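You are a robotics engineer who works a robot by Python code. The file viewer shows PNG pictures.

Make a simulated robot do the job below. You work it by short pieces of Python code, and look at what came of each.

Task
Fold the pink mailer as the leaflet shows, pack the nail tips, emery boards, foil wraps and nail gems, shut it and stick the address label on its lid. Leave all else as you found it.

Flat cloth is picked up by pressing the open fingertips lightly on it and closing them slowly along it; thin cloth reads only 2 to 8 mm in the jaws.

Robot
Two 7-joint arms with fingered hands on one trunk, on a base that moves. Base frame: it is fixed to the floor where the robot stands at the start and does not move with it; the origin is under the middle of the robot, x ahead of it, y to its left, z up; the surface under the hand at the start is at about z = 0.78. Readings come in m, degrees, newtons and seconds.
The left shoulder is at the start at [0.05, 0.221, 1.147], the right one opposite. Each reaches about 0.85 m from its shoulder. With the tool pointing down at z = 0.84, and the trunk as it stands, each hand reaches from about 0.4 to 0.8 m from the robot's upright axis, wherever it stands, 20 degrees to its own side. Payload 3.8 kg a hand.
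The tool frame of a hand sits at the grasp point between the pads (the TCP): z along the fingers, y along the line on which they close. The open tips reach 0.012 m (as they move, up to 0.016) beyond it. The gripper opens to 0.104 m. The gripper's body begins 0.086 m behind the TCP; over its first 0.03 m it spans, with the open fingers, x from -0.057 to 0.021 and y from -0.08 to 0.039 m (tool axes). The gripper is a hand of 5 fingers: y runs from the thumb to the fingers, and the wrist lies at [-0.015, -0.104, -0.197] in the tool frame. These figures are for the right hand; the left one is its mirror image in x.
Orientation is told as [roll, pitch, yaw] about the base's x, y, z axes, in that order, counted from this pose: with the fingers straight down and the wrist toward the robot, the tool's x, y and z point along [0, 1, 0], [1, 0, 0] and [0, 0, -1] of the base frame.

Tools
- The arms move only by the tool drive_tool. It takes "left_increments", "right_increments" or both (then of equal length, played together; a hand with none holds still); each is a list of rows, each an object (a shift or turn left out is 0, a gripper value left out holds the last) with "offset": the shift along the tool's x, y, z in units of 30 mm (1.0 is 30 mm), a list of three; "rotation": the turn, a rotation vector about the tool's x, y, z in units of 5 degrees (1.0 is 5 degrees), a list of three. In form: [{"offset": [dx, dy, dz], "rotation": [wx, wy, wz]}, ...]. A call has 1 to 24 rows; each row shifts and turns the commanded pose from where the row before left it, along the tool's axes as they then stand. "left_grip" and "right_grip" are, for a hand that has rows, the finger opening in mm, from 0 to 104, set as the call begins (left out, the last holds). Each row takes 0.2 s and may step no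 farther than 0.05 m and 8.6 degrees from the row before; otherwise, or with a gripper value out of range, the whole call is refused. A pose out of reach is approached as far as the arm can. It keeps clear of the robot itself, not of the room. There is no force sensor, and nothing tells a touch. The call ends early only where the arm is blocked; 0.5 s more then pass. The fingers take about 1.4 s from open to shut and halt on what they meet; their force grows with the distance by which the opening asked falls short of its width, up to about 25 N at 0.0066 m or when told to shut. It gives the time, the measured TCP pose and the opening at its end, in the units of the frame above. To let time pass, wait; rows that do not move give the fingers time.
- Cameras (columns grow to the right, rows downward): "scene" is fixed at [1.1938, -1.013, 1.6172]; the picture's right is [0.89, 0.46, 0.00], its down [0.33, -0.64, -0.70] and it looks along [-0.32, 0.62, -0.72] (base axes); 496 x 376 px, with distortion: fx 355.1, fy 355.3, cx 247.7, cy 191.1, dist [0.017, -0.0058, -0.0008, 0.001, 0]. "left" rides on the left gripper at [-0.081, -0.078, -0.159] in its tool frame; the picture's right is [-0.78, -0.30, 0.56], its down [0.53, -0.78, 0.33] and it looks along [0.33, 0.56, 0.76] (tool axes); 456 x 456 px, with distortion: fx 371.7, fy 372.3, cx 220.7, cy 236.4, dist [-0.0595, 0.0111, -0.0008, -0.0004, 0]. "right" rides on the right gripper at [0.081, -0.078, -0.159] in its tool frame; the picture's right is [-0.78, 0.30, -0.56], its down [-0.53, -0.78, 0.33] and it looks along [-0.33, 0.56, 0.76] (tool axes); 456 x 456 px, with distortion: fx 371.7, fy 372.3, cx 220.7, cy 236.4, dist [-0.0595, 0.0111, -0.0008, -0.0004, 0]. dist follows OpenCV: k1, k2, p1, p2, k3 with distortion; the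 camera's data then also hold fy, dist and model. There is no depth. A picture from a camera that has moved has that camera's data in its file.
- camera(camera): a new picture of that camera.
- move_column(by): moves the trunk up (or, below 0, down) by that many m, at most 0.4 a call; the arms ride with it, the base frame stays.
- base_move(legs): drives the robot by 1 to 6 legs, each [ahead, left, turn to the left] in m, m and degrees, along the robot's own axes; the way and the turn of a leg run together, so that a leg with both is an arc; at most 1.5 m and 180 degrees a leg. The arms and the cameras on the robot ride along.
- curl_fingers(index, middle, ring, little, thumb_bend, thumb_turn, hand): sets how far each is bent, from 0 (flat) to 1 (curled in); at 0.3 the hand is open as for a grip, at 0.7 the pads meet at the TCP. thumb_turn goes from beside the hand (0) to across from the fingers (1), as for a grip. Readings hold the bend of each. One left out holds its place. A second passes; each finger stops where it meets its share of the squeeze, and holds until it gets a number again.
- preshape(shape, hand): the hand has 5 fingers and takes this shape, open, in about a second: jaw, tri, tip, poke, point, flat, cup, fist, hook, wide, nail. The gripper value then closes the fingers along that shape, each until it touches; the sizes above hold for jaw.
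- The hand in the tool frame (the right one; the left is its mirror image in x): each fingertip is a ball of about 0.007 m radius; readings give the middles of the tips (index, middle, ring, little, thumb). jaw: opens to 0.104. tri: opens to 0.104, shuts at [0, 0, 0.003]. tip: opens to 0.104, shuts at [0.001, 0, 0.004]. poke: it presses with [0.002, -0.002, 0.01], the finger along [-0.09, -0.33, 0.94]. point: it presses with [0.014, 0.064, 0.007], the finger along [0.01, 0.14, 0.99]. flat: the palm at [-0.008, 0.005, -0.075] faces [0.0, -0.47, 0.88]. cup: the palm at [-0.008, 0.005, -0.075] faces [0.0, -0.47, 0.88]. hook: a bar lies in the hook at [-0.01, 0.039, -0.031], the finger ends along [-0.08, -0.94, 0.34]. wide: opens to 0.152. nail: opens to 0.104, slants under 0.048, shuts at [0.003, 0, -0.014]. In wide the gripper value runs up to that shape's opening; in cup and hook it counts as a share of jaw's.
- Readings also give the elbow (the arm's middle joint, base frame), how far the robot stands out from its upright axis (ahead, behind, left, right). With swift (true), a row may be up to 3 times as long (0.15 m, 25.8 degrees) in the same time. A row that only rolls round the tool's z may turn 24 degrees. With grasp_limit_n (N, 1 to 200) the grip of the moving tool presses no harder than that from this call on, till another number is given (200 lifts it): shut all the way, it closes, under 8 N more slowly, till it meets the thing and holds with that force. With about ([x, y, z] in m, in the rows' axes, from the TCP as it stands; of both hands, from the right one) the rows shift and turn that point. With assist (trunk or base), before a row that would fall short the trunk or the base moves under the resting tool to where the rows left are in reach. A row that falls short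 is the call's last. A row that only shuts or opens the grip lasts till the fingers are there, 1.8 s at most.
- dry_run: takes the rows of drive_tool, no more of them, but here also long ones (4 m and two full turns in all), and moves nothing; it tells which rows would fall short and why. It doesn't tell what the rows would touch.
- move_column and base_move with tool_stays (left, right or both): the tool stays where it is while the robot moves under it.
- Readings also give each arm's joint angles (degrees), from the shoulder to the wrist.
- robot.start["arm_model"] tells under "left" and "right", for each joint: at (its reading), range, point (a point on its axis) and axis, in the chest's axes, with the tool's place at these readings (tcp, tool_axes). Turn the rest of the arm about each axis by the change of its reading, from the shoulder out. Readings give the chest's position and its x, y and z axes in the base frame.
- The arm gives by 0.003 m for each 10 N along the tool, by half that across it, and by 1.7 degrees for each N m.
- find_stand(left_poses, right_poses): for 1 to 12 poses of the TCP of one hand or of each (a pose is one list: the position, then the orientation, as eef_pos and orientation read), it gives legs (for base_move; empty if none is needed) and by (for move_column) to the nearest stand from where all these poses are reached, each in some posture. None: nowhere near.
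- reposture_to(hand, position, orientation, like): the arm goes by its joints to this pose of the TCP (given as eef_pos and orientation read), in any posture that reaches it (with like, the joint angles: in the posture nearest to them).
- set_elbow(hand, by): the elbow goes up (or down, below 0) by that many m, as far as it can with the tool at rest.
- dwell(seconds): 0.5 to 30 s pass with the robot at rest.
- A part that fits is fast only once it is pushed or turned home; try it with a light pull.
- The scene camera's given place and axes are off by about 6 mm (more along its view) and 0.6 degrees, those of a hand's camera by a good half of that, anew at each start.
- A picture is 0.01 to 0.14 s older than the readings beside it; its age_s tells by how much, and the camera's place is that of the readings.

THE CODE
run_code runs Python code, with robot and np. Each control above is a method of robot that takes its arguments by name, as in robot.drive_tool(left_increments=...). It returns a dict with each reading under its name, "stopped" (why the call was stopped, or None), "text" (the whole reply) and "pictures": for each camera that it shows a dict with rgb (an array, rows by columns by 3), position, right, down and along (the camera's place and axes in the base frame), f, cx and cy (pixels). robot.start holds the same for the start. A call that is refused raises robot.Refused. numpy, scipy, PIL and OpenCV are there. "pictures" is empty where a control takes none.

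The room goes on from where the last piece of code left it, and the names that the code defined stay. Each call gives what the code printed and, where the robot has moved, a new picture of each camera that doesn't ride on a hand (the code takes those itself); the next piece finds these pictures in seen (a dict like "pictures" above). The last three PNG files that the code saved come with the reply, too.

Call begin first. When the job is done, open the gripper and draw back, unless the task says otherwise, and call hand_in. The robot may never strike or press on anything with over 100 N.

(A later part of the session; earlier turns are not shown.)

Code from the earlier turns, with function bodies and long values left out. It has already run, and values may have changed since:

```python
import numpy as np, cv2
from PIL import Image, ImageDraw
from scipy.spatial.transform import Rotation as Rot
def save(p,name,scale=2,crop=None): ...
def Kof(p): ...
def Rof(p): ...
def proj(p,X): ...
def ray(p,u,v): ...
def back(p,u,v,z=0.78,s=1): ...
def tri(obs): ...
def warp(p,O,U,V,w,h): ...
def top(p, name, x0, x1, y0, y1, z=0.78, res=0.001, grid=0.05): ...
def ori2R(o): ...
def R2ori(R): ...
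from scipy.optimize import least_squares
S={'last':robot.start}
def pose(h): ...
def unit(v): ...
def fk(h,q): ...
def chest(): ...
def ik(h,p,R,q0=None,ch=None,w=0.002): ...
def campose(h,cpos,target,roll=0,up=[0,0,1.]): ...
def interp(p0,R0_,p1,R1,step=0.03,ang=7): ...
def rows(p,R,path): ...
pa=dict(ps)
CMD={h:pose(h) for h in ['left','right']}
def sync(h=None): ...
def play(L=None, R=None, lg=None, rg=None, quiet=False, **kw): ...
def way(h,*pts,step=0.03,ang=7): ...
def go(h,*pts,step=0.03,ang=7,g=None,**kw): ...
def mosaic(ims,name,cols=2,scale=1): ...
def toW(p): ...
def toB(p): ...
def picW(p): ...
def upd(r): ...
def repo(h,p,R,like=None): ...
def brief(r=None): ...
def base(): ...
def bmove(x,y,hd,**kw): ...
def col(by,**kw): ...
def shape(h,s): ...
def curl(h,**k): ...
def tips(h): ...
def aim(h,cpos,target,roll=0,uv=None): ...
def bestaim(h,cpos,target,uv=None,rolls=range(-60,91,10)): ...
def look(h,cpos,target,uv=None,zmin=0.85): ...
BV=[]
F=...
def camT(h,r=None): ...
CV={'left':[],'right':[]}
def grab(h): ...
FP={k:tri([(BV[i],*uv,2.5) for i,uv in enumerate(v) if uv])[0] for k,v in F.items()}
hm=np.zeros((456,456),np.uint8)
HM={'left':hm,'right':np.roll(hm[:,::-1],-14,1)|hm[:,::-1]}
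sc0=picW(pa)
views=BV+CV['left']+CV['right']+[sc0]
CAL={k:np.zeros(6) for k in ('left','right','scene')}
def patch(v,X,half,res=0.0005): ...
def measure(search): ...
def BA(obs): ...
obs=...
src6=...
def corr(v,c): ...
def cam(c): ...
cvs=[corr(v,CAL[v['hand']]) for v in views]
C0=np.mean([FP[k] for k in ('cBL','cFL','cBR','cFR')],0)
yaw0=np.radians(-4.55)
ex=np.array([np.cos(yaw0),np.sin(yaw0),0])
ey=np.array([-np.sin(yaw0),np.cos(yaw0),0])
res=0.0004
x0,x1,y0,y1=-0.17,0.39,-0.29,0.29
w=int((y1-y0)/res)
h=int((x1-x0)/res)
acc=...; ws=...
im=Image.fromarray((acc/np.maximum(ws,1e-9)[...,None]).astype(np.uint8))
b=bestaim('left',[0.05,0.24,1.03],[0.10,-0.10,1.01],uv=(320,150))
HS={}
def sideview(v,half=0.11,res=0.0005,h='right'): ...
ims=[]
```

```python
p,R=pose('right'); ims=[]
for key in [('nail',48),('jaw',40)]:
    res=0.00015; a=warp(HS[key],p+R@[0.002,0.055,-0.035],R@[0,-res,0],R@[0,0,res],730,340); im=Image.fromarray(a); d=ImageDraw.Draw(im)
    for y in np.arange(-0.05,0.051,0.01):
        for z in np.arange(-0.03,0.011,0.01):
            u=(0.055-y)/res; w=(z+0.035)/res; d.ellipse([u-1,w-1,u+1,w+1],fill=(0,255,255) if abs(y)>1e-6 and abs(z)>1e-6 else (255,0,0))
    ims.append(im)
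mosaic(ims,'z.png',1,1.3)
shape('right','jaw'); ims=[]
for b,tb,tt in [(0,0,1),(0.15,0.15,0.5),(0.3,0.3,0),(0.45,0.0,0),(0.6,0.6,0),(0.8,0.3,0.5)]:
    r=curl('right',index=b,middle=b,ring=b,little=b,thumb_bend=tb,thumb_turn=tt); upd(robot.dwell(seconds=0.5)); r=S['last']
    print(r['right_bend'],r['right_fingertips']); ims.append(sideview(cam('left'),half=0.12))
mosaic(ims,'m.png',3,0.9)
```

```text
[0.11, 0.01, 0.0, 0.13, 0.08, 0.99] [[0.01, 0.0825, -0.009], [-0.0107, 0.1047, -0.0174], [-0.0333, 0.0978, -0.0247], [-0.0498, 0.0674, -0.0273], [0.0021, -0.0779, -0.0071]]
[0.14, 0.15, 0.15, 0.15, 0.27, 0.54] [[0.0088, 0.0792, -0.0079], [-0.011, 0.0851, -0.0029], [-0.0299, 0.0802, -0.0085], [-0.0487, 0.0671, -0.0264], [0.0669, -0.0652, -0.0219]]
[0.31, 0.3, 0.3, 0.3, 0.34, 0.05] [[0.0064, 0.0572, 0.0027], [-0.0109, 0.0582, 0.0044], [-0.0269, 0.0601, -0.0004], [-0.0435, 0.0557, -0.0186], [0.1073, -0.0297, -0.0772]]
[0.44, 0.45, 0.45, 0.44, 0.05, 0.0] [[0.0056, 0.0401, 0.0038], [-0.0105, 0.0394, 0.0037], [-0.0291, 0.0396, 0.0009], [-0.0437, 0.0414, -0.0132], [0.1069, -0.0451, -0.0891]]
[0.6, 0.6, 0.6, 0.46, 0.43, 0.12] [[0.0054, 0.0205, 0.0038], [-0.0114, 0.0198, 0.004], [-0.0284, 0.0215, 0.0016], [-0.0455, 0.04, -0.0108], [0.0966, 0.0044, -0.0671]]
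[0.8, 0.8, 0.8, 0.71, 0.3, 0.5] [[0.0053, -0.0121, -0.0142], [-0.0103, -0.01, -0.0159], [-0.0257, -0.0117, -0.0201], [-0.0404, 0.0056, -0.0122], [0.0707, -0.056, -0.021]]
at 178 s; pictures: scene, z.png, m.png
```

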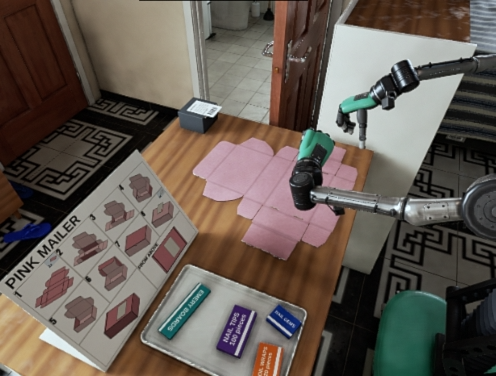

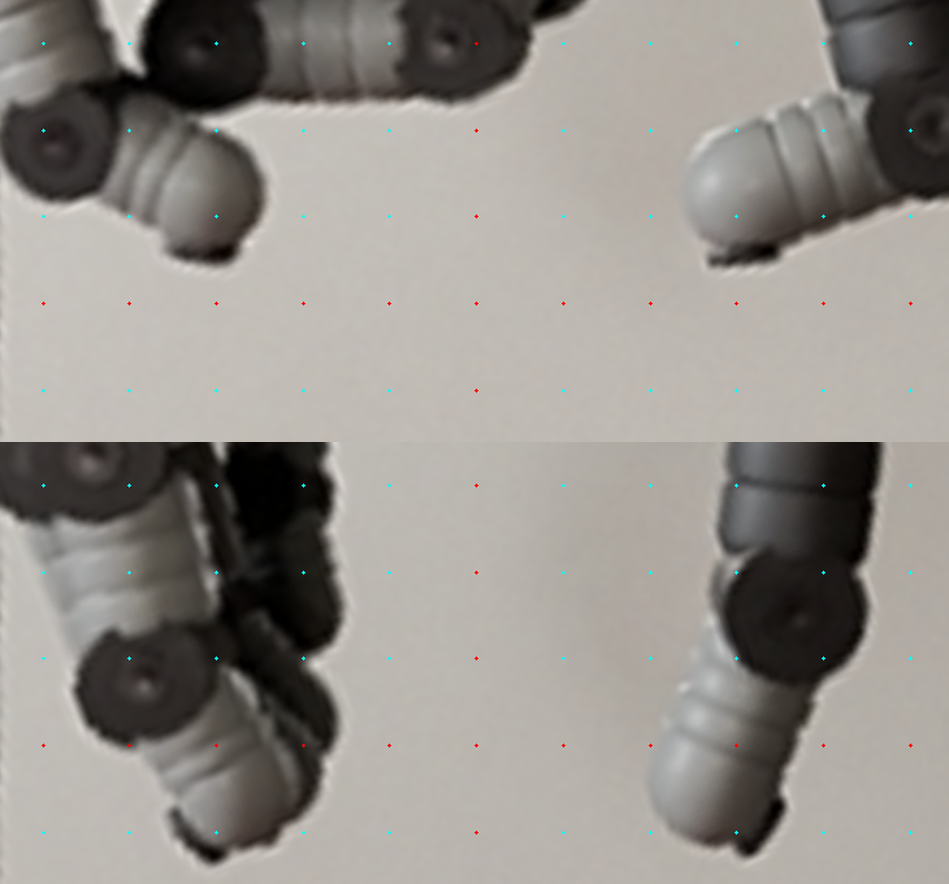

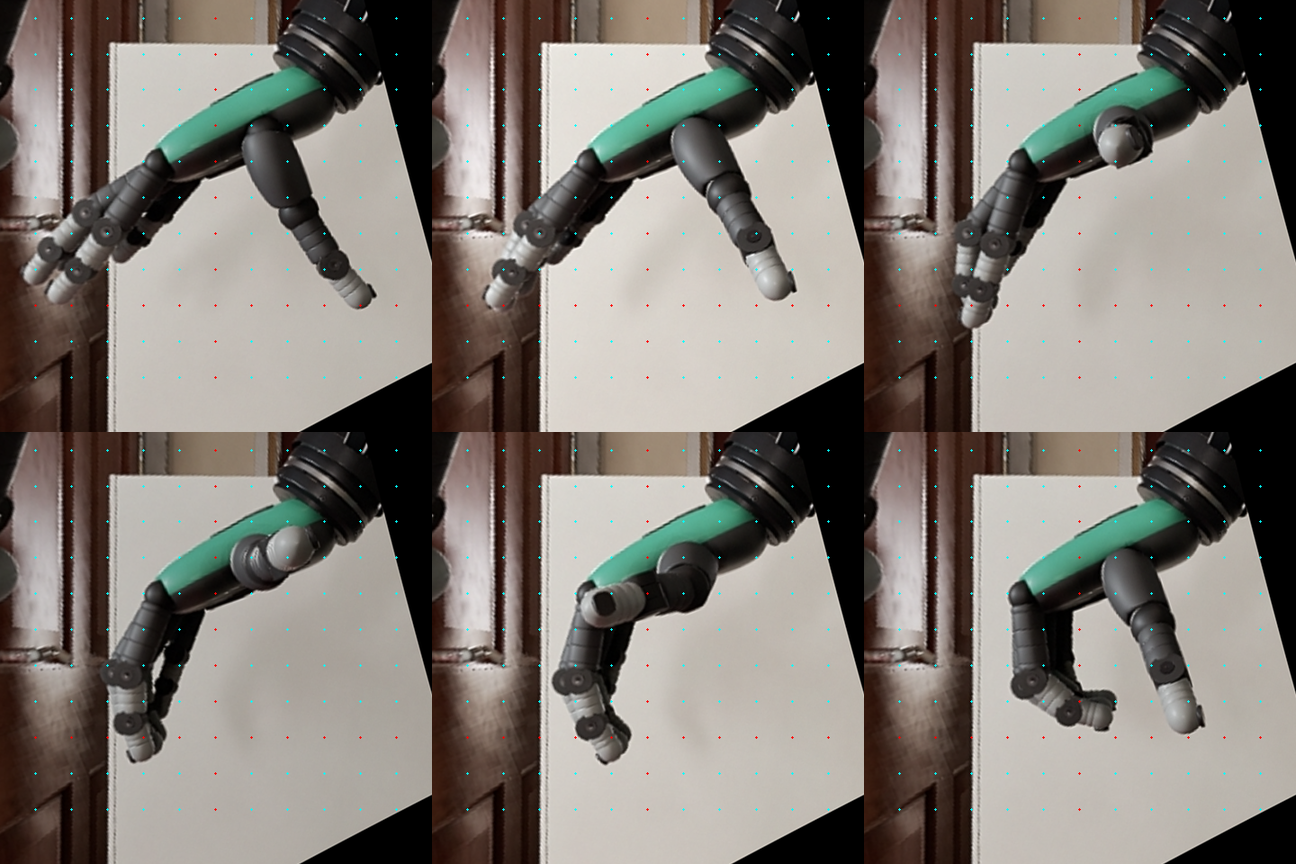

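```python
shape('right','jaw')
go('left',(np.array([0.14,0.22,1.04]),ori2R([10,-20,-60])),(np.array([0.10,0.26,1.0]),ori2R([0,0,-10])))
shape('left','jaw')
go('right',[0.10,-0.05,1.0])
bmove(-0.41,0.10,0); col(-0.08); brief(); print(S['last']['chest axes'])
def reach(h,p,o,q0=None):
    q,e,a,pts=ik(h,p,ori2R(o) if len(np.shape(o))==1 else o,q0 if q0 is not None else [30,25,-35,90,30,-70,20]); return (e<0.001 and a<0.3),np.round(q),np.round(pts[3],2)
for yaw in (-45,0,45,90,120):
    for X in (-0.03,0.1,0.2,0.3):
        print(yaw,X,[reach('right',[X,Y,0.80],[0,0,yaw])[0] for Y in (-0.15,-0.03,0.09,0.21)],reach('right',[X,-0.03,0.80],[0,0,yaw])[1:])
```

```text
left at [0.1015 0.2612 0.9992] err mm [ 1.5  1.2 -0.8] deg 0.3 open 0.0956
right at [ 0.0992 -0.0483  0.9965] err mm [-0.8  1.7 -3.5] deg 0.1 open 0.103
base [-0.4094  0.0968  0.3   ] None []
chest [-0.4269  0.0991  1.2747] [-0.344, 0.112] None
t 188.1 stopped None base [-0.41   0.097  0.3  ] chest [-0.427  0.099  1.275]
  left [0.1413 0.2695 0.9199] [-0.1 -0.3 -9.9] open 0.1031 q [34.4, 35.6, -39.2, 97.0, 30.5, -67.5, 27.9] elb [-0.237  0.477  1.075]
  right [ 0.1376 -0.0392  0.9196] [0.1 0.2 0.1] open 0.103 q [31.6, 26.6, -36.1, 97.6, 17.0, -76.0, 37.2] elb [-0.23  -0.235  1.051]
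[[ 0.9994  0.0045 -0.0345]
 [-0.0046  1.     -0.0001]
 [ 0.0345  0.0003  0.9994]]
-45 -0.03 [np.True_, np.True_, np.True_, np.True_] (array([  3.,  17., -41., 107., -23., -94.,  85.]), array([-0.36, -0.19,  0.99]))
-45 0.1 [np.True_, np.True_, np.True_, np.False_] (array([ 24.,  10., -40.,  81., -15., -87.,  82.]), array([-0.25, -0.16,  1.01]))
-45 0.2 [np.True_, np.True_, np.False_, np.False_] (array([ 45.,   2., -44.,  46.,  -7., -73.,  83.]), array([-0.17, -0.11,  1.07]))
-45 0.3 [np.False_, np.False_, np.False_, np.False_] (array([ 61.,  -8., -38.,  11., -10., -49.,  82.]), array([-0.13, -0.06,  1.15]))
0 -0.03 [np.True_, np.True_, np.True_, np.True_] (array([ -2.,  32., -36., 116.,  -4., -65.,  49.]), array([-0.38, -0.26,  1.02]))
0 0.1 [np.True_, np.True_, np.True_, np.True_] (array([ 18.,  22., -36.,  91.,   5., -61.,  39.]), array([-0.28, -0.22,  1.01]))
0 0.2 [np.True_, np.True_, np.True_, np.False_] (array([ 36.,  14., -38.,  63.,  11., -53.,  33.]), array([-0.2 , -0.17,  1.05]))
0 0.3 [np.False_, np.False_, np.False_, np.False_] (array([ 61.,  -3., -39.,  11.,  20., -29.,  20.]), array([-0.13, -0.09,  1.14]))
45 -0.03 [np.True_, np.True_, np.True_, np.True_] (array([  9.,  48., -42., 111.,  40., -45.,  -1.]), array([-0.34, -0.32,  1.07]))
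45 0.1 [np.True_, np.True_, np.True_, np.True_] (array([ 25.,  30., -38.,  83.,  50., -51., -22.]), array([-0.26, -0.25,  1.04]))
45 0.2 [np.True_, np.True_, np.True_, np.False_] (array([ 43.,  13., -31.,  47.,  53., -51., -42.]), array([-0.18, -0.17,  1.07]))
45 0.3 [np.False_, np.False_, np.False_, np.False_] (array([ 61.,   1., -27.,  11.,  60., -37., -61.]), array([-0.12, -0.11,  1.15]))
90 -0.03 [np.True_, np.True_, np.True_, np.True_] (array([ 14.,  36., -32.,  95.,  70., -70., -68.]), array([-0.31, -0.28,  1.04]))
90 0.1 [np.True_, np.True_, np.True_, np.True_] (array([ 37.,  17., -28.,  57.,  66., -78., -83.]), array([-0.2 , -0.19,  1.06]))
90 0.2 [np.False_, np.False_, np.False_, np.False_] (array([  62.,    5.,  -43.,   11.,   82.,  -66., -102.]), array([-0.12, -0.13,  1.15]))
90 0.3 [np.False_, np.False_, np.False_, np.False_] (array([  65.,    5.,  -51.,   11.,   89.,  -54., -102.]), array([-0.12, -0.12,  1.16]))
120 -0.03 [np.True_, np.True_, np.True_, np.True_] (array([ 24.,  29., -36.,  83.,  73., -89., -94.]), array([-0.26, -0.25,  1.04]))
120 0.1 [np.False_, np.True_, np.False_, np.False_] (array([  53.,    6.,  -27.,   27.,   59.,  -91., -117.]), array([-0.14, -0.14,  1.11]))
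120 0.2 [np.False_, np.False_, np.False_, np.False_] (array([  65.,    4.,  -51.,   11.,   81.,  -76., -123.]), array([-0.12, -0.12,  1.16]))
120 0.3 [np.False_, np.False_, np.False_, np.False_] (array([  67.,    4.,  -58.,   11.,   88.,  -64., -124.]), array([-0.11, -0.11,  1.16]))
at 188 s; pictures: scene
```

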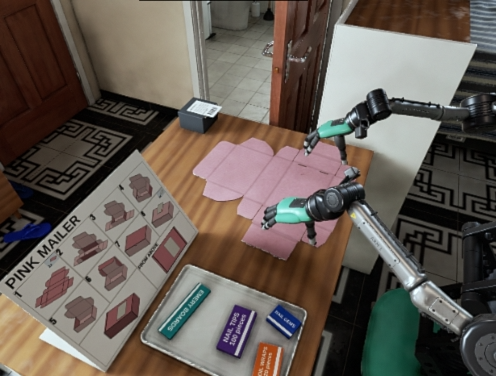

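```python
src7=r'''
ZT=0.7807; ZM=0.7822
def mir(P): return [(x,-y) for x,y in P]
PAN={} # name: (parent, hinge point (x,y), outward direction, outline) in mm of the flat blank
PAN['base']=(None,None,None,[(-76,-121),(-76,121),(76.5,121),(76.5,-121)])
PAN['fw']=('base',(-76,0),(-1,0),[(-76,-117.5),(-149.5,-117.5),(-149.5,-10),(-140,-5),(-140,5),(-149.5,10),(-149.5,117.5),(-76,117.5)])
PAN['bw']=('base',(76.5,0),(1,0),[(76.5,-117.5),(149.6,-117.5),(149.6,117.5),(76.5,117.5)])
PAN['lid']=('bw',(149.6,0),(1,0),[(149.6,-109),(298.5,-109),(298.5,109),(149.6,109)])
PAN['tuck']=('lid',(298.5,0),(1,0),[(298.5,-105),(347,-105),(360,-99),(365,-86),(365,86),(360,99),(347,105),(298.5,105)])
for s,m in (('L',lambda P:P),('R',mir)):
    g=1 if s=='L' else -1
    PAN['eF'+s]=('fw',(0,117.5*g),(0,g),m([(-79.5,117.5),(-79.5,190),(-131,190),(-143.5,166),(-146.5,117.5)]))
    PAN['eB'+s]=('bw',(0,117.5*g),(0,g),m([(80,117.5),(80,190),(131.5,190),(143.5,166),(146.5,117.5)]))
    PAN['ow'+s]=('base',(0,121*g),(0,g),m([(-77.5,121),(-77.5,194),(77.5,194),(77.5,121)]))
    PAN['st'+s]=('ow'+s,(0,194*g),(0,g),m([(-73,194),(-73,201),(73,201),(73,194)]))
    PAN['in'+s]=('st'+s,(0,201*g),(0,g),m([(-73,201),(-70.5,272),(70.5,272),(73,201)]))
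    PAN['fl'+s]=('lid',(0,109*g),(0,g),m([(152,109),(159,128),(180,152),(215,173),(270,173),(292,109)]))
BOX=dict(x=0.1915,y=-0.0104,z=ZM,yaw=-4.55,roll=0.,pitch=0.)
for k in PAN:
    if k!='base': BOX[k]=0.
def frames(B):
    T={'base':(Rot.from_euler('xyz',[B['roll'],B['pitch'],B['yaw']],degrees=True).as_matrix(),np.array([B['x'],B['y'],B['z']]))}
    for k,(par,hp,d,_) in PAN.items():
        if par is None: continue
        R,t=T[par]; hp3=np.array([hp[0],hp[1],0])/1000; ax=np.cross([d[0],d[1],0],[0,0,1.])
        Ri=Rot.from_rotvec(ax*np.radians(B[k])).as_matrix(); T[k]=(R@Ri,t+R@(hp3-Ri@hp3))
    return T
def pt(k,x,y,n=0,B=None,**over):
    B=dict(B or BOX); B.update(over); R,t=frames(B)[k]; return t+R@np.array([x,y,n])/1000
def bx(x,y,z):
    # box axes in mm, z above the table
    R=Rot.from_euler('z',BOX['yaw'],degrees=True).as_matrix(); return np.array([BOX['x'],BOX['y'],ZT])+R@np.array([x,y,z])/1000
def unbx(p):
    R=Rot.from_euler('z',BOX['yaw'],degrees=True).as_matrix(); return np.round((np.array(p)-np.array([BOX['x'],BOX['y'],ZT]))@R*1000,1)
def bo(r,p,y): return Rot.from_euler('z',BOX['yaw'],degrees=True).as_matrix()@ori2R([r,p,y])
def overlay(v,scale=2,B=None,crop=None,only=None,marks=None,lines=True):
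    im=Image.fromarray(v['rgb']); im=im.resize((int(im.width*scale),int(im.height*scale)),Image.LANCZOS); d=ImageDraw.Draw(im); T=frames(B or BOX)
    for k,(par,hp,dd,P) in PAN.items():
        if not lines or (only and k not in only): continue
        R,t=T[k]; P=np.c_[np.array(P),np.zeros(len(P))]/1000@R.T+t
        for a,b in zip(P,np.roll(P,-1,0)):
            uv=proj(v,np.linspace(a,b,8)); ok=uv[:,0]>-5000; uv=(uv[ok]+0.5)*scale-0.5
            if len(uv)>1: d.line([tuple(x) for x in uv],fill=(0,255,255) if k=='base' else (255,255,0),width=1)
    for m in (marks if marks is not None else []):
        u,w=(proj(v,m)[0]+0.5)*scale-0.5; d.ellipse([u-2,w-2,u+2,w+2],fill=(0,255,0))
    if crop: im=im.crop([int(c*scale) for c in crop])
    return im
SCROP=(170,90,400,300)
def snap(cams=('left','right','scene'),lines=True,scale=1.6,name='m.png',**k):
    global VW
    VW={c:cam(c) for c in cams}
    ims=[overlay(VW[c],scale if c!='scene' else scale*2,crop=SCROP if c=='scene' else None,lines=lines,**k) for c in cams]
    mosaic(ims,name,min(len(ims),2) if len(ims)!=3 else 3); return VW
def fitbox(obs,free,apply=True):
    # obs: (view, panel, x, y, u, v, scale)
    def f(x):
        B=dict(BOX); B.update(zip(free,x))
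        return np.concatenate([proj(v,pt(k,a,b,B=B))[0]-(np.array([u,w])+0.5)/s+0.5 for v,k,a,b,u,w,s in obs])
    s=least_squares(f,[BOX[k] for k in free],x_scale=[0.001 if k in 'xyz' else 1 for k in free])
    print({k:round(float(x),4) for k,x in zip(free,s.x)},'res px',np.round(s.fun,1))
    if apply: BOX.update(zip(free,map(float,s.x)))
def hold(h,n=2): return [CMD[h]]*n
def wait(s=0.5): return upd(robot.dwell(seconds=s))
'''
open('h7.py','w').write(src7); exec(src7)
go('left',[0.12,0.32,0.95],quiet=True)
go('right',(bx(-20,0,60),bo(0,0,0)),g=70); wait(1)
go('right',bx(-20,0,21),step=0.015); print(unbx(tips('right')))
for z in (18,16,15,14,13,12,11):
    go('right',bx(-20,0,z),quiet=True); print(z,unbx(pose('right')[0]),unbx(tips('right'))[:,2],S['last']['right_bend'],np.array(S['last']['right_fingertips'])[:,2])
```

```text
right at [ 0.1726 -0.0101  0.8391] err mm [ 1.  -1.3 -1.6] deg 0.2 open 0.0636
right at [ 0.1734 -0.0093  0.8003] err mm [ 1.8 -0.5 -1.4] deg 0.3 open 0.0684
[[ 24.6   5.3  16.5]
 [ 23.6 -11.5  15.8]
 [ 25.4 -27.4  20. ]
 [ 25.5 -43.   33.3]
 [-60.8  -0.7  16.4]]
18 [-18.4  -0.6  16. ] [12.9 12.2 16.4 29.7 12.8] [0.43, 0.44, 0.43, 0.43, 0.44, 0.99] [ 0.0032  0.0038 -0.0004 -0.0138  0.0031]
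16 [-19.4  -1.5  14.7] [11.6 10.9 15.1 28.4 11.5] [0.43, 0.44, 0.43, 0.43, 0.44, 0.99] [ 0.0032  0.0038 -0.0004 -0.0138  0.0031]
15 [-19.   -0.1  13.8] [10.8 10.1 14.3 27.6 10.5] [0.43, 0.43, 0.43, 0.43, 0.44, 0.99] [ 0.0032  0.0038 -0.0004 -0.0138  0.0031]
14 [-18.7  -0.   13.5] [10.5  9.9 14.  27.4 10.2] [0.43, 0.43, 0.43, 0.43, 0.44, 0.99] [ 0.0032  0.0038 -0.0004 -0.0138  0.0031]
13 [-18.8  -0.1  13.6] [10.7 10.  14.2 27.5 10.2] [0.43, 0.43, 0.43, 0.43, 0.44, 0.99] [ 0.0032  0.0038 -0.0004 -0.0138  0.0031]
12 [-18.4  -0.6  12.9] [10.2  9.2 13.6 26.9  9.4] [0.43, 0.44, 0.43, 0.43, 0.44, 0.99] [ 0.0032  0.0041 -0.0004 -0.0138  0.0031]
11 [-18.4  -0.5  12.8] [10.1  9.1 13.5 26.8  9.3] [0.43, 0.44, 0.43, 0.43, 0.44, 0.99] [ 0.0032  0.0041 -0.0004 -0.0138  0.0031]
at 196 s; pictures: scene
```

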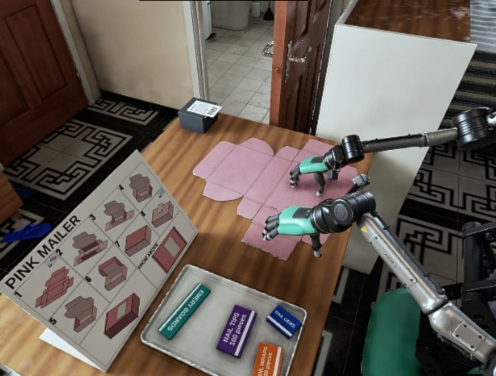

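```python
v=cvs[6]; print('table edge',[back(v,u,w,ZT,0.8) for u,w in [(5,322),(180,326),(355,331)]])
p0,R_=CMD['right']; c0=bx(0,0,0)
Rz=Rot.from_euler('z',4.55,degrees=True).as_matrix(); c1=np.array([0.14,0.04,ZT])
go('right',(c1+Rz@(p0-c0),Rz@R_),step=0.008)
BOX.update(x=0.14,y=0.04,yaw=0)
snap();
```

```text
table edge [array([0.0011, 0.4258, 0.7807]), array([0.0233, 0.122 , 0.7807]), array([ 0.0317, -0.0869,  0.7807])]
right at [0.1202 0.0398 0.7942] err mm [ 0.2 -0.2  2.5] deg 0.3 open 0.0557
at 198 s; pictures: scene
```

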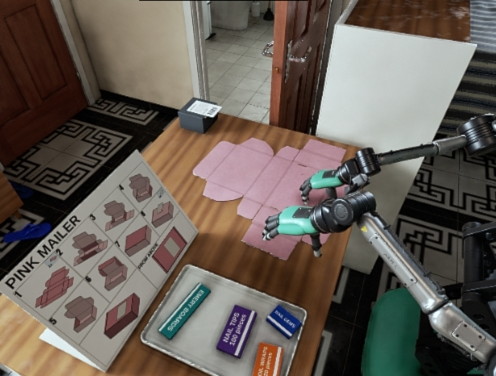

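```python
import os; print(os.getcwd(), [f for f in os.listdir('.') if f.endswith('png')])
print(S['last']['right_bend'],S['last']['right_fingertips'])
BOX.update(x=0.1915,y=-0.0104,yaw=-4.55)
snap(name='m.png')
top(cvs[6],'t.png',-0.05,0.25,-0.2,0.4,z=ZT,res=0.0007)
```

```text
/workdir/runs/start0 ['leaf2.png', 'leaf.png', 'v0.png', 'top.png', 'v1.png', 'scene.png', 'topl.png', 'v2.png', 'blank.png', 'z.png', 'topr.png', 'left.png', 'm.png', 'right.png']
[0.49, 0.47, 0.43, 0.43, 0.49, 1.0] [[0.0063, 0.0335, 0.004], [-0.0106, 0.0368, 0.0031], [-0.027, 0.0437, -0.0004], [-0.0425, 0.0438, -0.0138], [-0.0016, -0.033, 0.003]]
at 198 s; pictures: t.png
```

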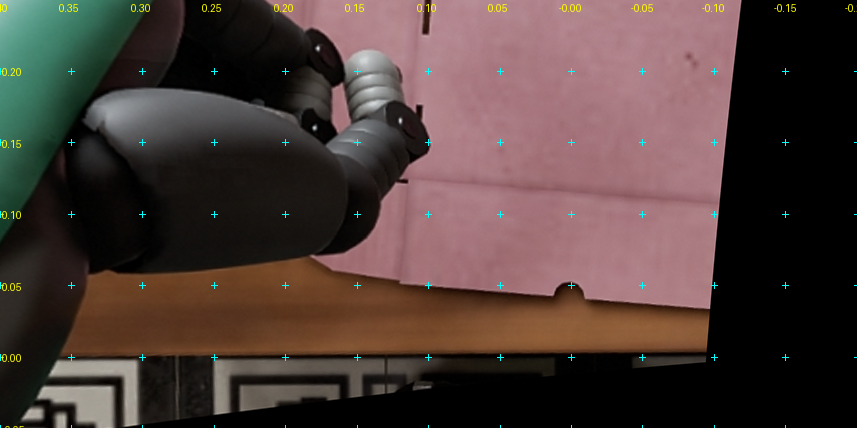

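```python
def snap(cams=('left','right','scene'),lines=True,scale=1.5,**k):
    global VW
    VW={c:cam(c) for c in cams}
    hs=[overlay(VW[c],scale,lines=lines,**k) for c in cams if c!='scene']
    if hs: mosaic(hs,'hands.png',len(hs))
    if 'scene' in cams: overlay(VW['scene'],3,crop=SCROP,lines=lines,**k).save('sc.png')
    return VW
snap();
```

```text
at 198 s; pictures: hands.png, sc.png
```

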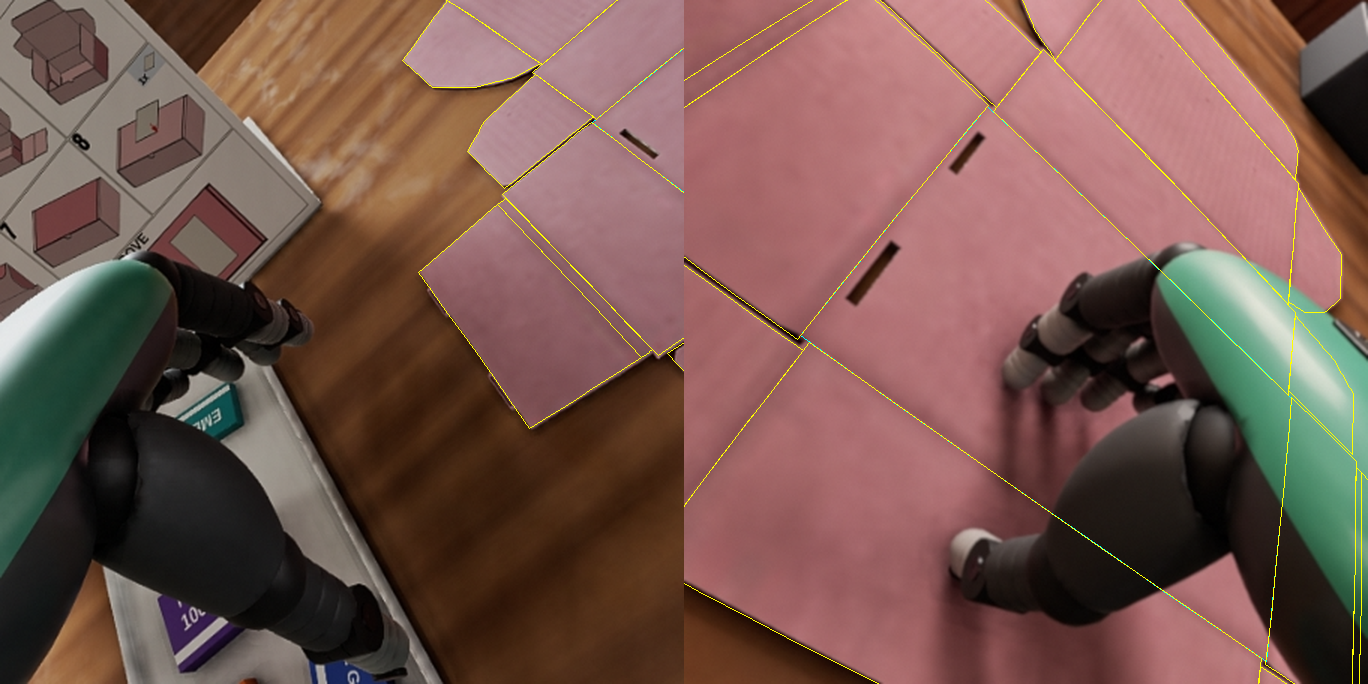

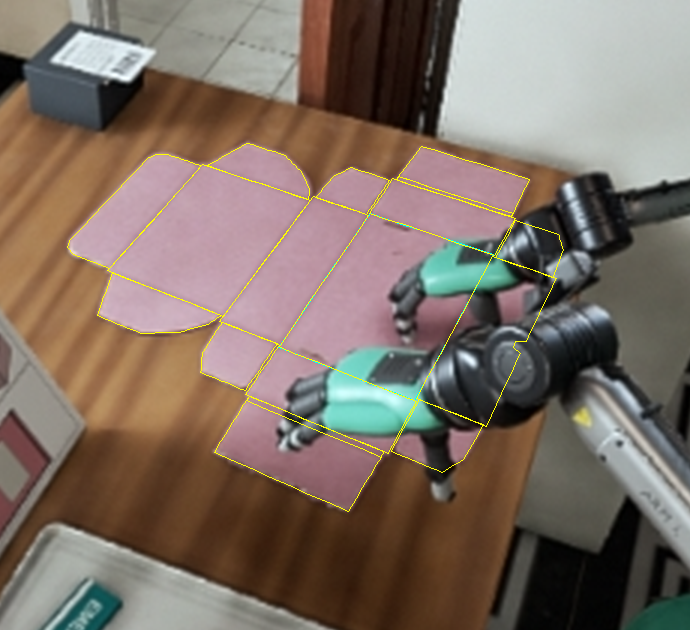

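```python
go('right',CMD['right'][0]+[0,0,0.03],g=104,quiet=True); wait(1)
r=curl('right',index=0.2,middle=0.22,ring=0.2,little=0.5,thumb_bend=0.22,thumb_turn=1.0); wait(0.5); print(S['last']['right_fingertips'])
go('right',(bx(5,0,30),bo(0,0,0))); sync('right'); print(unbx(tips('right')))
def press(h,zs,idx=(0,1,2,4),pen=2.0):
    # lower till the lowest tip is pen mm into a surface at height zs (mm above the table)
    zt=(tips(h)[list(idx),2].min()-ZT)*1000
    go(h,CMD[h][0]+[0,0,-(zt-7-zs+pen)/1000],step=0.008,quiet=True)
    print(h,'pressed: err mm',np.round((pose(h)[0]-CMD[h][0])*1000,1),'tips z',np.round((tips(h)[:,2]-ZT)*1000,1))
press('right',3)
go('right',CMD['right'][0]+[-0.02,0.02,0],step=0.005); print(S['last']['right_fingertips'])
snap(('right','scene'));
```

```text
[[0.0075, 0.0716, -0.0024], [-0.012, 0.0714, 0.0015], [-0.0295, 0.0741, -0.0059], [-0.0434, 0.0401, -0.0125], [0.0006, -0.0656, -0.0002]]
right at [ 0.1969 -0.0113  0.8093] err mm [ 0.4 -0.5 -1.4] deg 0.2 open 0.1242
[[ 78.3   7.7  33.3]
 [ 76.8 -12.6  27. ]
 [ 79.5 -30.1  34.3]
 [ 41.5 -42.5  40.5]
 [-60.5  -0.7  29.3]]
right pressed: err mm [-0.2  1.1  0.8] tips z [15.2  8.9 16.2 22.3 11. ]
right at [0.1763 0.0093 0.7908] err mm [-0.6  0.6  0.5] deg 0.3 open 0.1241
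[[0.0083, 0.0728, -0.0048], [-0.0103, 0.0731, 0.0018], [-0.0295, 0.0741, -0.0059], [-0.0419, 0.0362, -0.012], [-0.0004, -0.0659, -0.0006]]
at 206 s; pictures: scene, hands.png, sc.png
```

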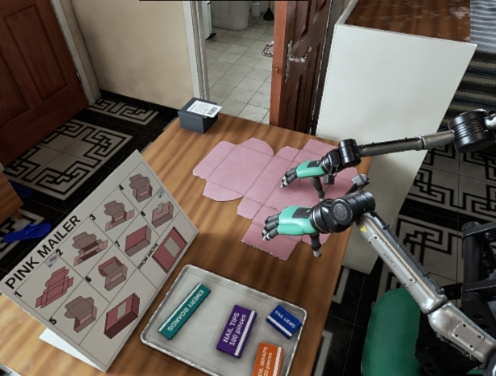

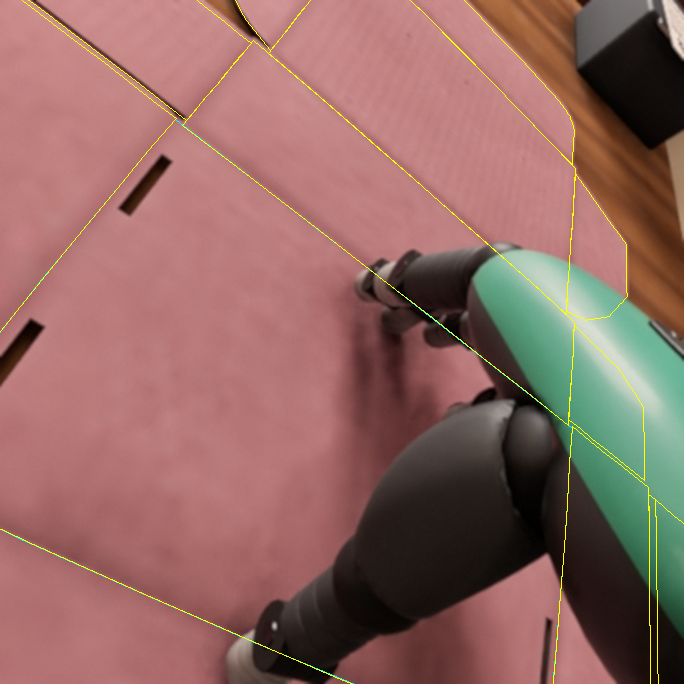

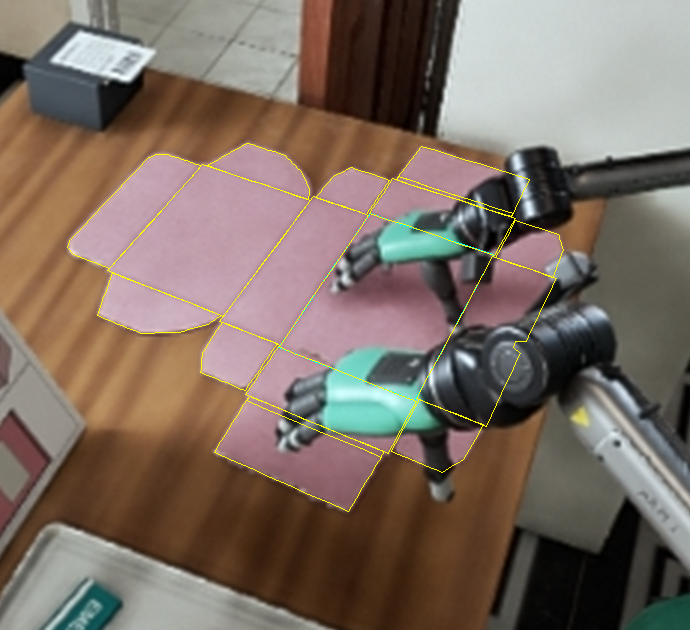

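```python
go('right',CMD['right'][0]+[0,0,0.16],quiet=True); go('left',CMD['left'][0]+[0,0,0.02],quiet=True)
col(-0.07); print(S['last']['chest axes'])
for h in ('left','right'): shape(h,'nail')
play(L=hold('left'),R=hold('right'),lg=48,rg=48,quiet=True); wait(1)
for h in ('left','right'):
    print(S['last'][h+'_fingertips']); curl(h,thumb_turn=0.6); print(S['last'][h+'_fingertips'])
def tipoff(h,i): return np.array(S['last'][h+'_fingertips'][i])
def at(h,i,P,R): return (np.array(P)-R@tipoff(h,i),R)
for h,g,yw in (('left',1,10),('right',-1,-25)):
    p,R=at(h,0,bx(90,203*g,9),bo(0,0,yw)); print(h,p,ik(h,p,R)[:3])
brief()
```

```text
chest [-0.4117  0.0994  1.2032] [-0.274, 0.182] None
[[ 0.9961  0.0046 -0.0883]
 [-0.0046  1.      0.0001]
 [ 0.0883  0.0003  0.9961]]
[[-0.0014, 0.0312, -0.0143], [0.0094, -0.0034, -0.047], [0.0239, -0.0065, -0.0557], [0.0359, -0.0083, -0.0621], [0.0, -0.031, -0.0146]]
[[-0.0014, 0.0312, -0.0143], [0.0094, -0.0034, -0.047], [0.0239, -0.0065, -0.0557], [0.0359, -0.0083, -0.0621], [-0.0431, -0.0323, -0.0235]]
[[0.0009, 0.0313, -0.014], [-0.0093, -0.0041, -0.0464], [-0.0256, -0.0074, -0.0558], [-0.0356, -0.0081, -0.0621], [0.001, -0.032, -0.0137]]
[[0.0009, 0.0313, -0.014], [-0.0093, -0.0041, -0.0464], [-0.0256, -0.0074, -0.0558], [-0.0356, -0.0081, -0.0621], [0.0451, -0.0321, -0.0232]]
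left [0.2661 0.1833 0.7754] (array([ 53.7398,   2.9719, -41.9251,  45.8181,   9.3485, -55.1224,  39.4611]), np.float64(2.3337151394061018e-05), np.float64(0.004231909340017962))
right [ 0.2374 -0.2052  0.7757] (array([ 39.0527,  16.42  , -16.5582,  63.1506,  -0.8139, -64.1592,  41.2773]), np.float64(6.243655254726193e-06), np.float64(0.000400229464678382))
t 217.5 stopped None base [-0.41   0.097  0.3  ] chest [-0.411  0.099  1.203]
  left [0.1189 0.3199 0.8994] [-0.2  0.2 -9.9] open 0.0684 q [29.6, 42.2, -25.5, 109.6, 36.3, -75.3, 23.2] elb [-0.255  0.507  1.007]
  right [0.1778 0.0078 0.8794] [ 0.2 -0.2 -4.6] open 0.0624 q [35.7, 7.5, -27.0, 91.8, 1.2, -84.0, 31.6] elb [-0.2   -0.147  0.961]
at 217 s; pictures: scene
```

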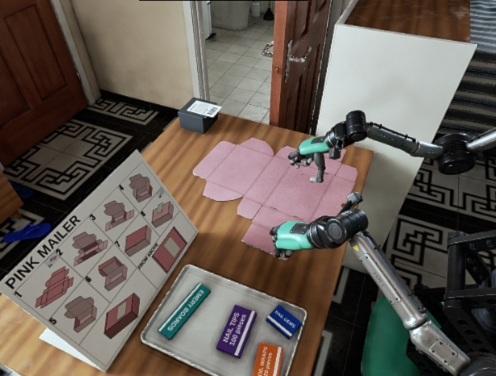

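```python
bmove(-0.39,0.15,0)
TL_=at('left',0,bx(90,204,40),bo(0,0,10)); TR_=at('right',0,bx(90,-204,40),bo(0,0,-25))
def both(l,r,step=0.03,ang=7,**kw):
    # l, r: lists of waypoints, reached together one by one
    L=[];R=[]; a=CMD['left']; b=CMD['right']
    for wl,wr in zip(l,r):
        wl=wl if isinstance(wl,tuple) else (np.array(wl,float),a[1]); wr=wr if isinstance(wr,tuple) else (np.array(wr,float),b[1])
        n=max(len(interp(*a,*wl,step,ang)),len(interp(*b,*wr,step,ang)))
        for (p0,R0_),(p1,R1),o in ((a,wl,L),(b,wr,R)):
            rv=Rot.from_matrix(R0_.T@R1).as_rotvec(); o+=[(p0+(p1-p0)*k/n,R0_@Rot.from_rotvec(rv*k/n).as_matrix()) for k in range(1,n+1)]
        a,b=wl,wr
    return play(L=L,R=R,**kw)
mid=lambda a,b:(0.5*(a[0]+b[0]),b[1])
both([mid(CMD['left'],TL_)],[mid(CMD['right'],TR_)]); print(S['last']['right_elbow'])
both([TL_],[TR_]); sync(); brief(); print(unbx(tips('left')[0]),unbx(tips('right')[0]))
snap();
```

```text
base [-0.3885  0.1525 -0.3   ] None []
left at [0.2011 0.2753 0.8537] err mm [-2.7 -3.1  0.8] deg 0.2 open 0.0684
right at [ 0.2162 -0.0737  0.8419] err mm [-0.8 -1.3 -2.2] deg 0.6 open 0.0689
[-0.1885 -0.1391  0.968 ]
left at [0.2629 0.1843 0.8064] err mm [-3.3  0.1  0. ] deg 0.1 open 0.0684
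right at [ 0.2363 -0.2066  0.8054] err mm [-1.  -0.4 -1.3] deg 0.4 open 0.0689
t 222.5 stopped None base [-0.389  0.153 -0.3  ] chest [-0.393  0.153  1.202]
  left [0.2629 0.1843 0.8064] [0.  0.  5.5] open 0.0684 q [52.0, 0.5, -43.1, 54.9, 5.3, -64.3, 44.3] elb [-0.124  0.358  1.016]
  right [ 0.2363 -0.2066  0.8054] [  0.2   0.2 -29.8] open 0.0689 q [35.9, 25.0, -14.8, 71.5, 7.6, -67.6, 37.6] elb [-0.19  -0.184  0.987]
[ 86.7 203.9  40. ] [  89.  -204.6   38.6]
at 223 s; pictures: scene, hands.png, sc.png
```

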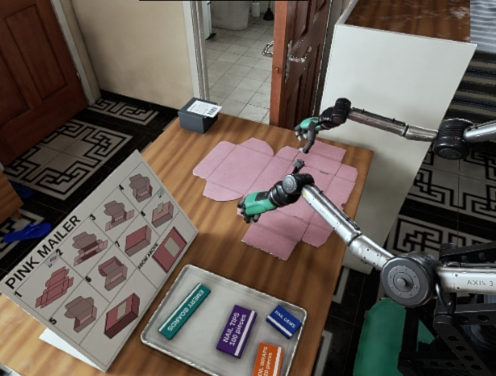

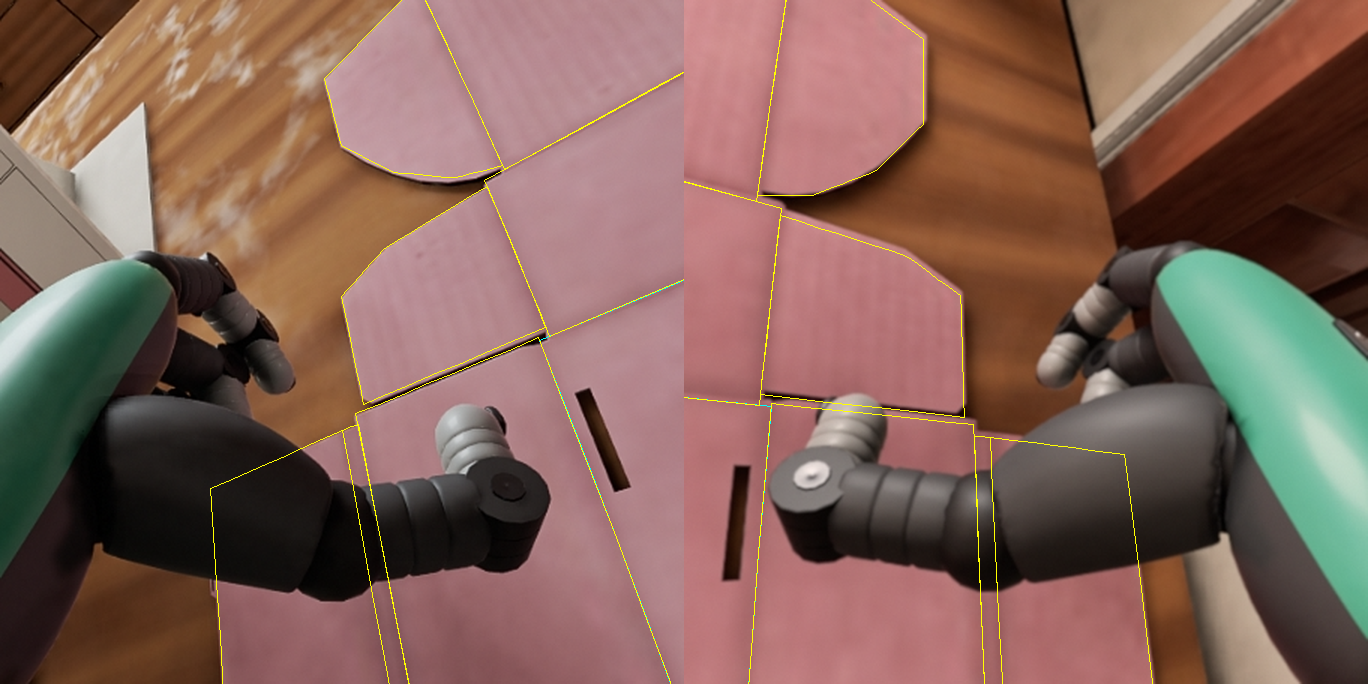

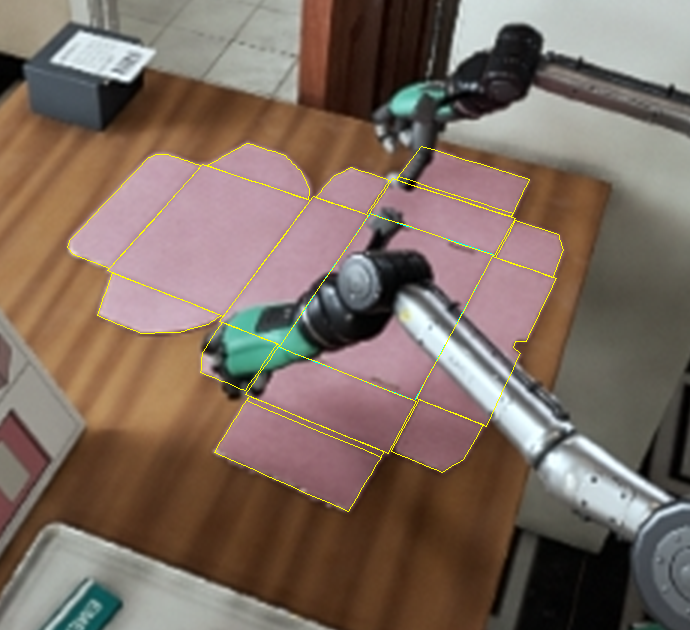

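```python
RL_,RR_=CMD['left'][1],CMD['right'][1]
both([at('left',0,bx(89,203,8.6),RL_)],[at('right',0,bx(89,-203,8.6),RR_)],step=0.008); print(unbx(tips('left')[0]),unbx(tips('right')[0]))
both([at('left',0,bx(78,199,8.6),RL_)],[at('right',0,bx(78,-199,8.6),RR_)],step=0.004); print(unbx(tips('left')[0]),unbx(tips('right')[0]))
BOX.update(x=0.16,y=0.02,yaw=-3)
both([at('left',0,bx(78,199,8.6),RL_)],[at('right',0,bx(78,-199,8.6),RR_)],step=0.006); print(unbx(tips('left')[0]),unbx(tips('right')[0]))
snap();
```

```text
left at [0.2651 0.1836 0.7749] err mm [-0.   0.3 -0.1] deg 0.0 open 0.0684
right at [ 0.2397 -0.2056  0.7756] err mm [ 3.2 -0.6  0.2] deg 0.1 open 0.0689
[ 89.  203.3   8.5] [  92.3 -203.4    8.7]
left at [0.2562 0.1796 0.7742] err mm [ 2.4 -0.6 -0.8] deg 0.0 open 0.0684
right at [ 0.2279 -0.2016  0.775 ] err mm [ 2.1 -1.5 -0.4] deg 0.1 open 0.0689
[ 80.4 198.6   7.8] [  80.2 -200.3    8.2]
left at [0.2186 0.2118 0.7736] err mm [ 1.5 -1.2 -1.4] deg 0.0 open 0.0685
right at [ 0.199  -0.1685  0.7751] err mm [-0.8 -0.5 -0.3] deg 0.0 open 0.069
[ 79.5 197.8   7.2] [  77.2 -199.6    8.3]
at 227 s; pictures: scene, hands.png, sc.png
```

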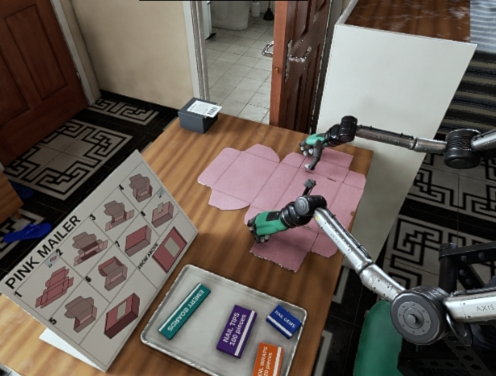

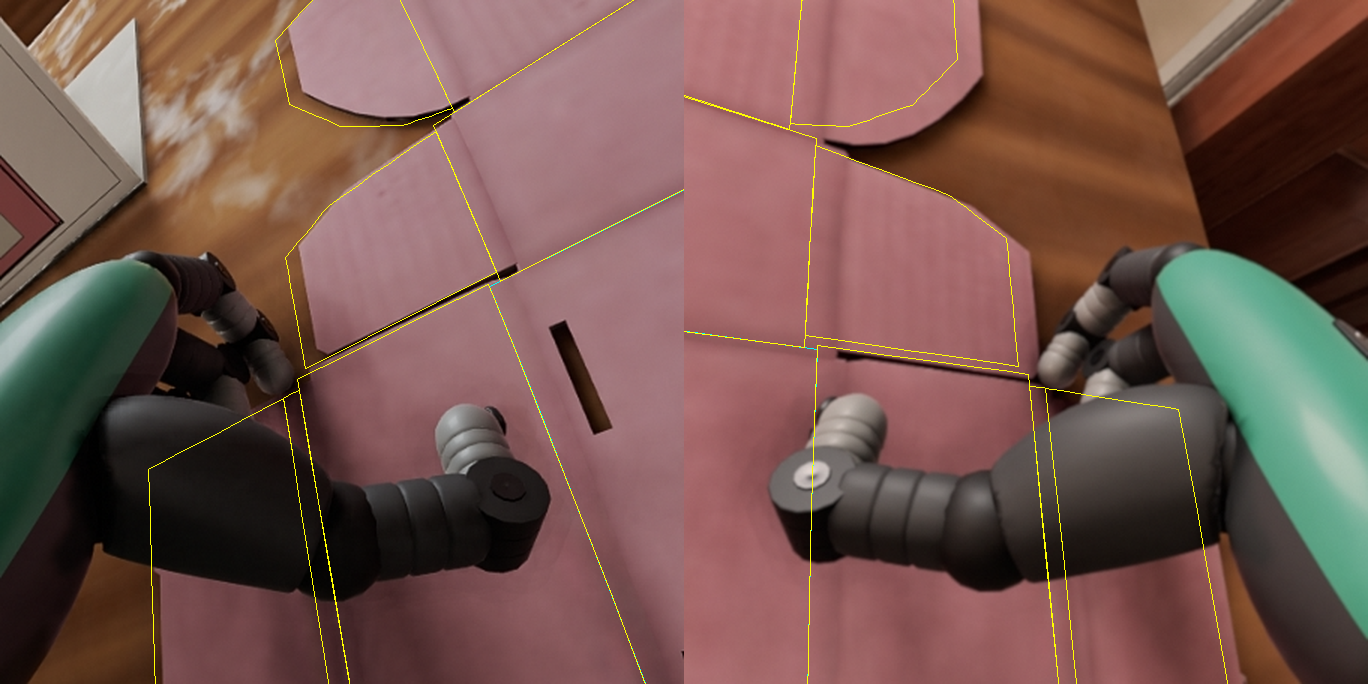

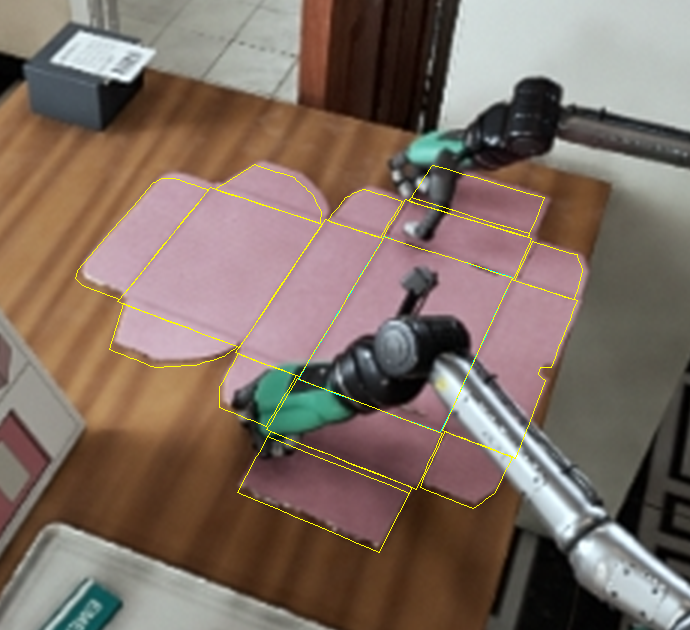

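```python
BOX.update(x=0.10,y=0.095,yaw=0)
both([at('left',0,bx(78,199,8.6),RL_)],[at('right',0,bx(78,-199,8.6),RR_)],step=0.007); print(unbx(tips('left')[0]),unbx(tips('right')[0]))
BOX.update(y=0.087)
snap();
```

```text
left at [0.1475 0.293  0.775 ] err mm [0.7 0.6 0. ] deg 0.1 open 0.0687
right at [ 0.1508 -0.0896  0.7751] err mm [ 0.4 -0.5 -0.3] deg 0.0 open 0.069
[ 78.7 199.6   8.6] [  78.4 -199.5    8.3]
at 231 s; pictures: scene, hands.png, sc.png
```

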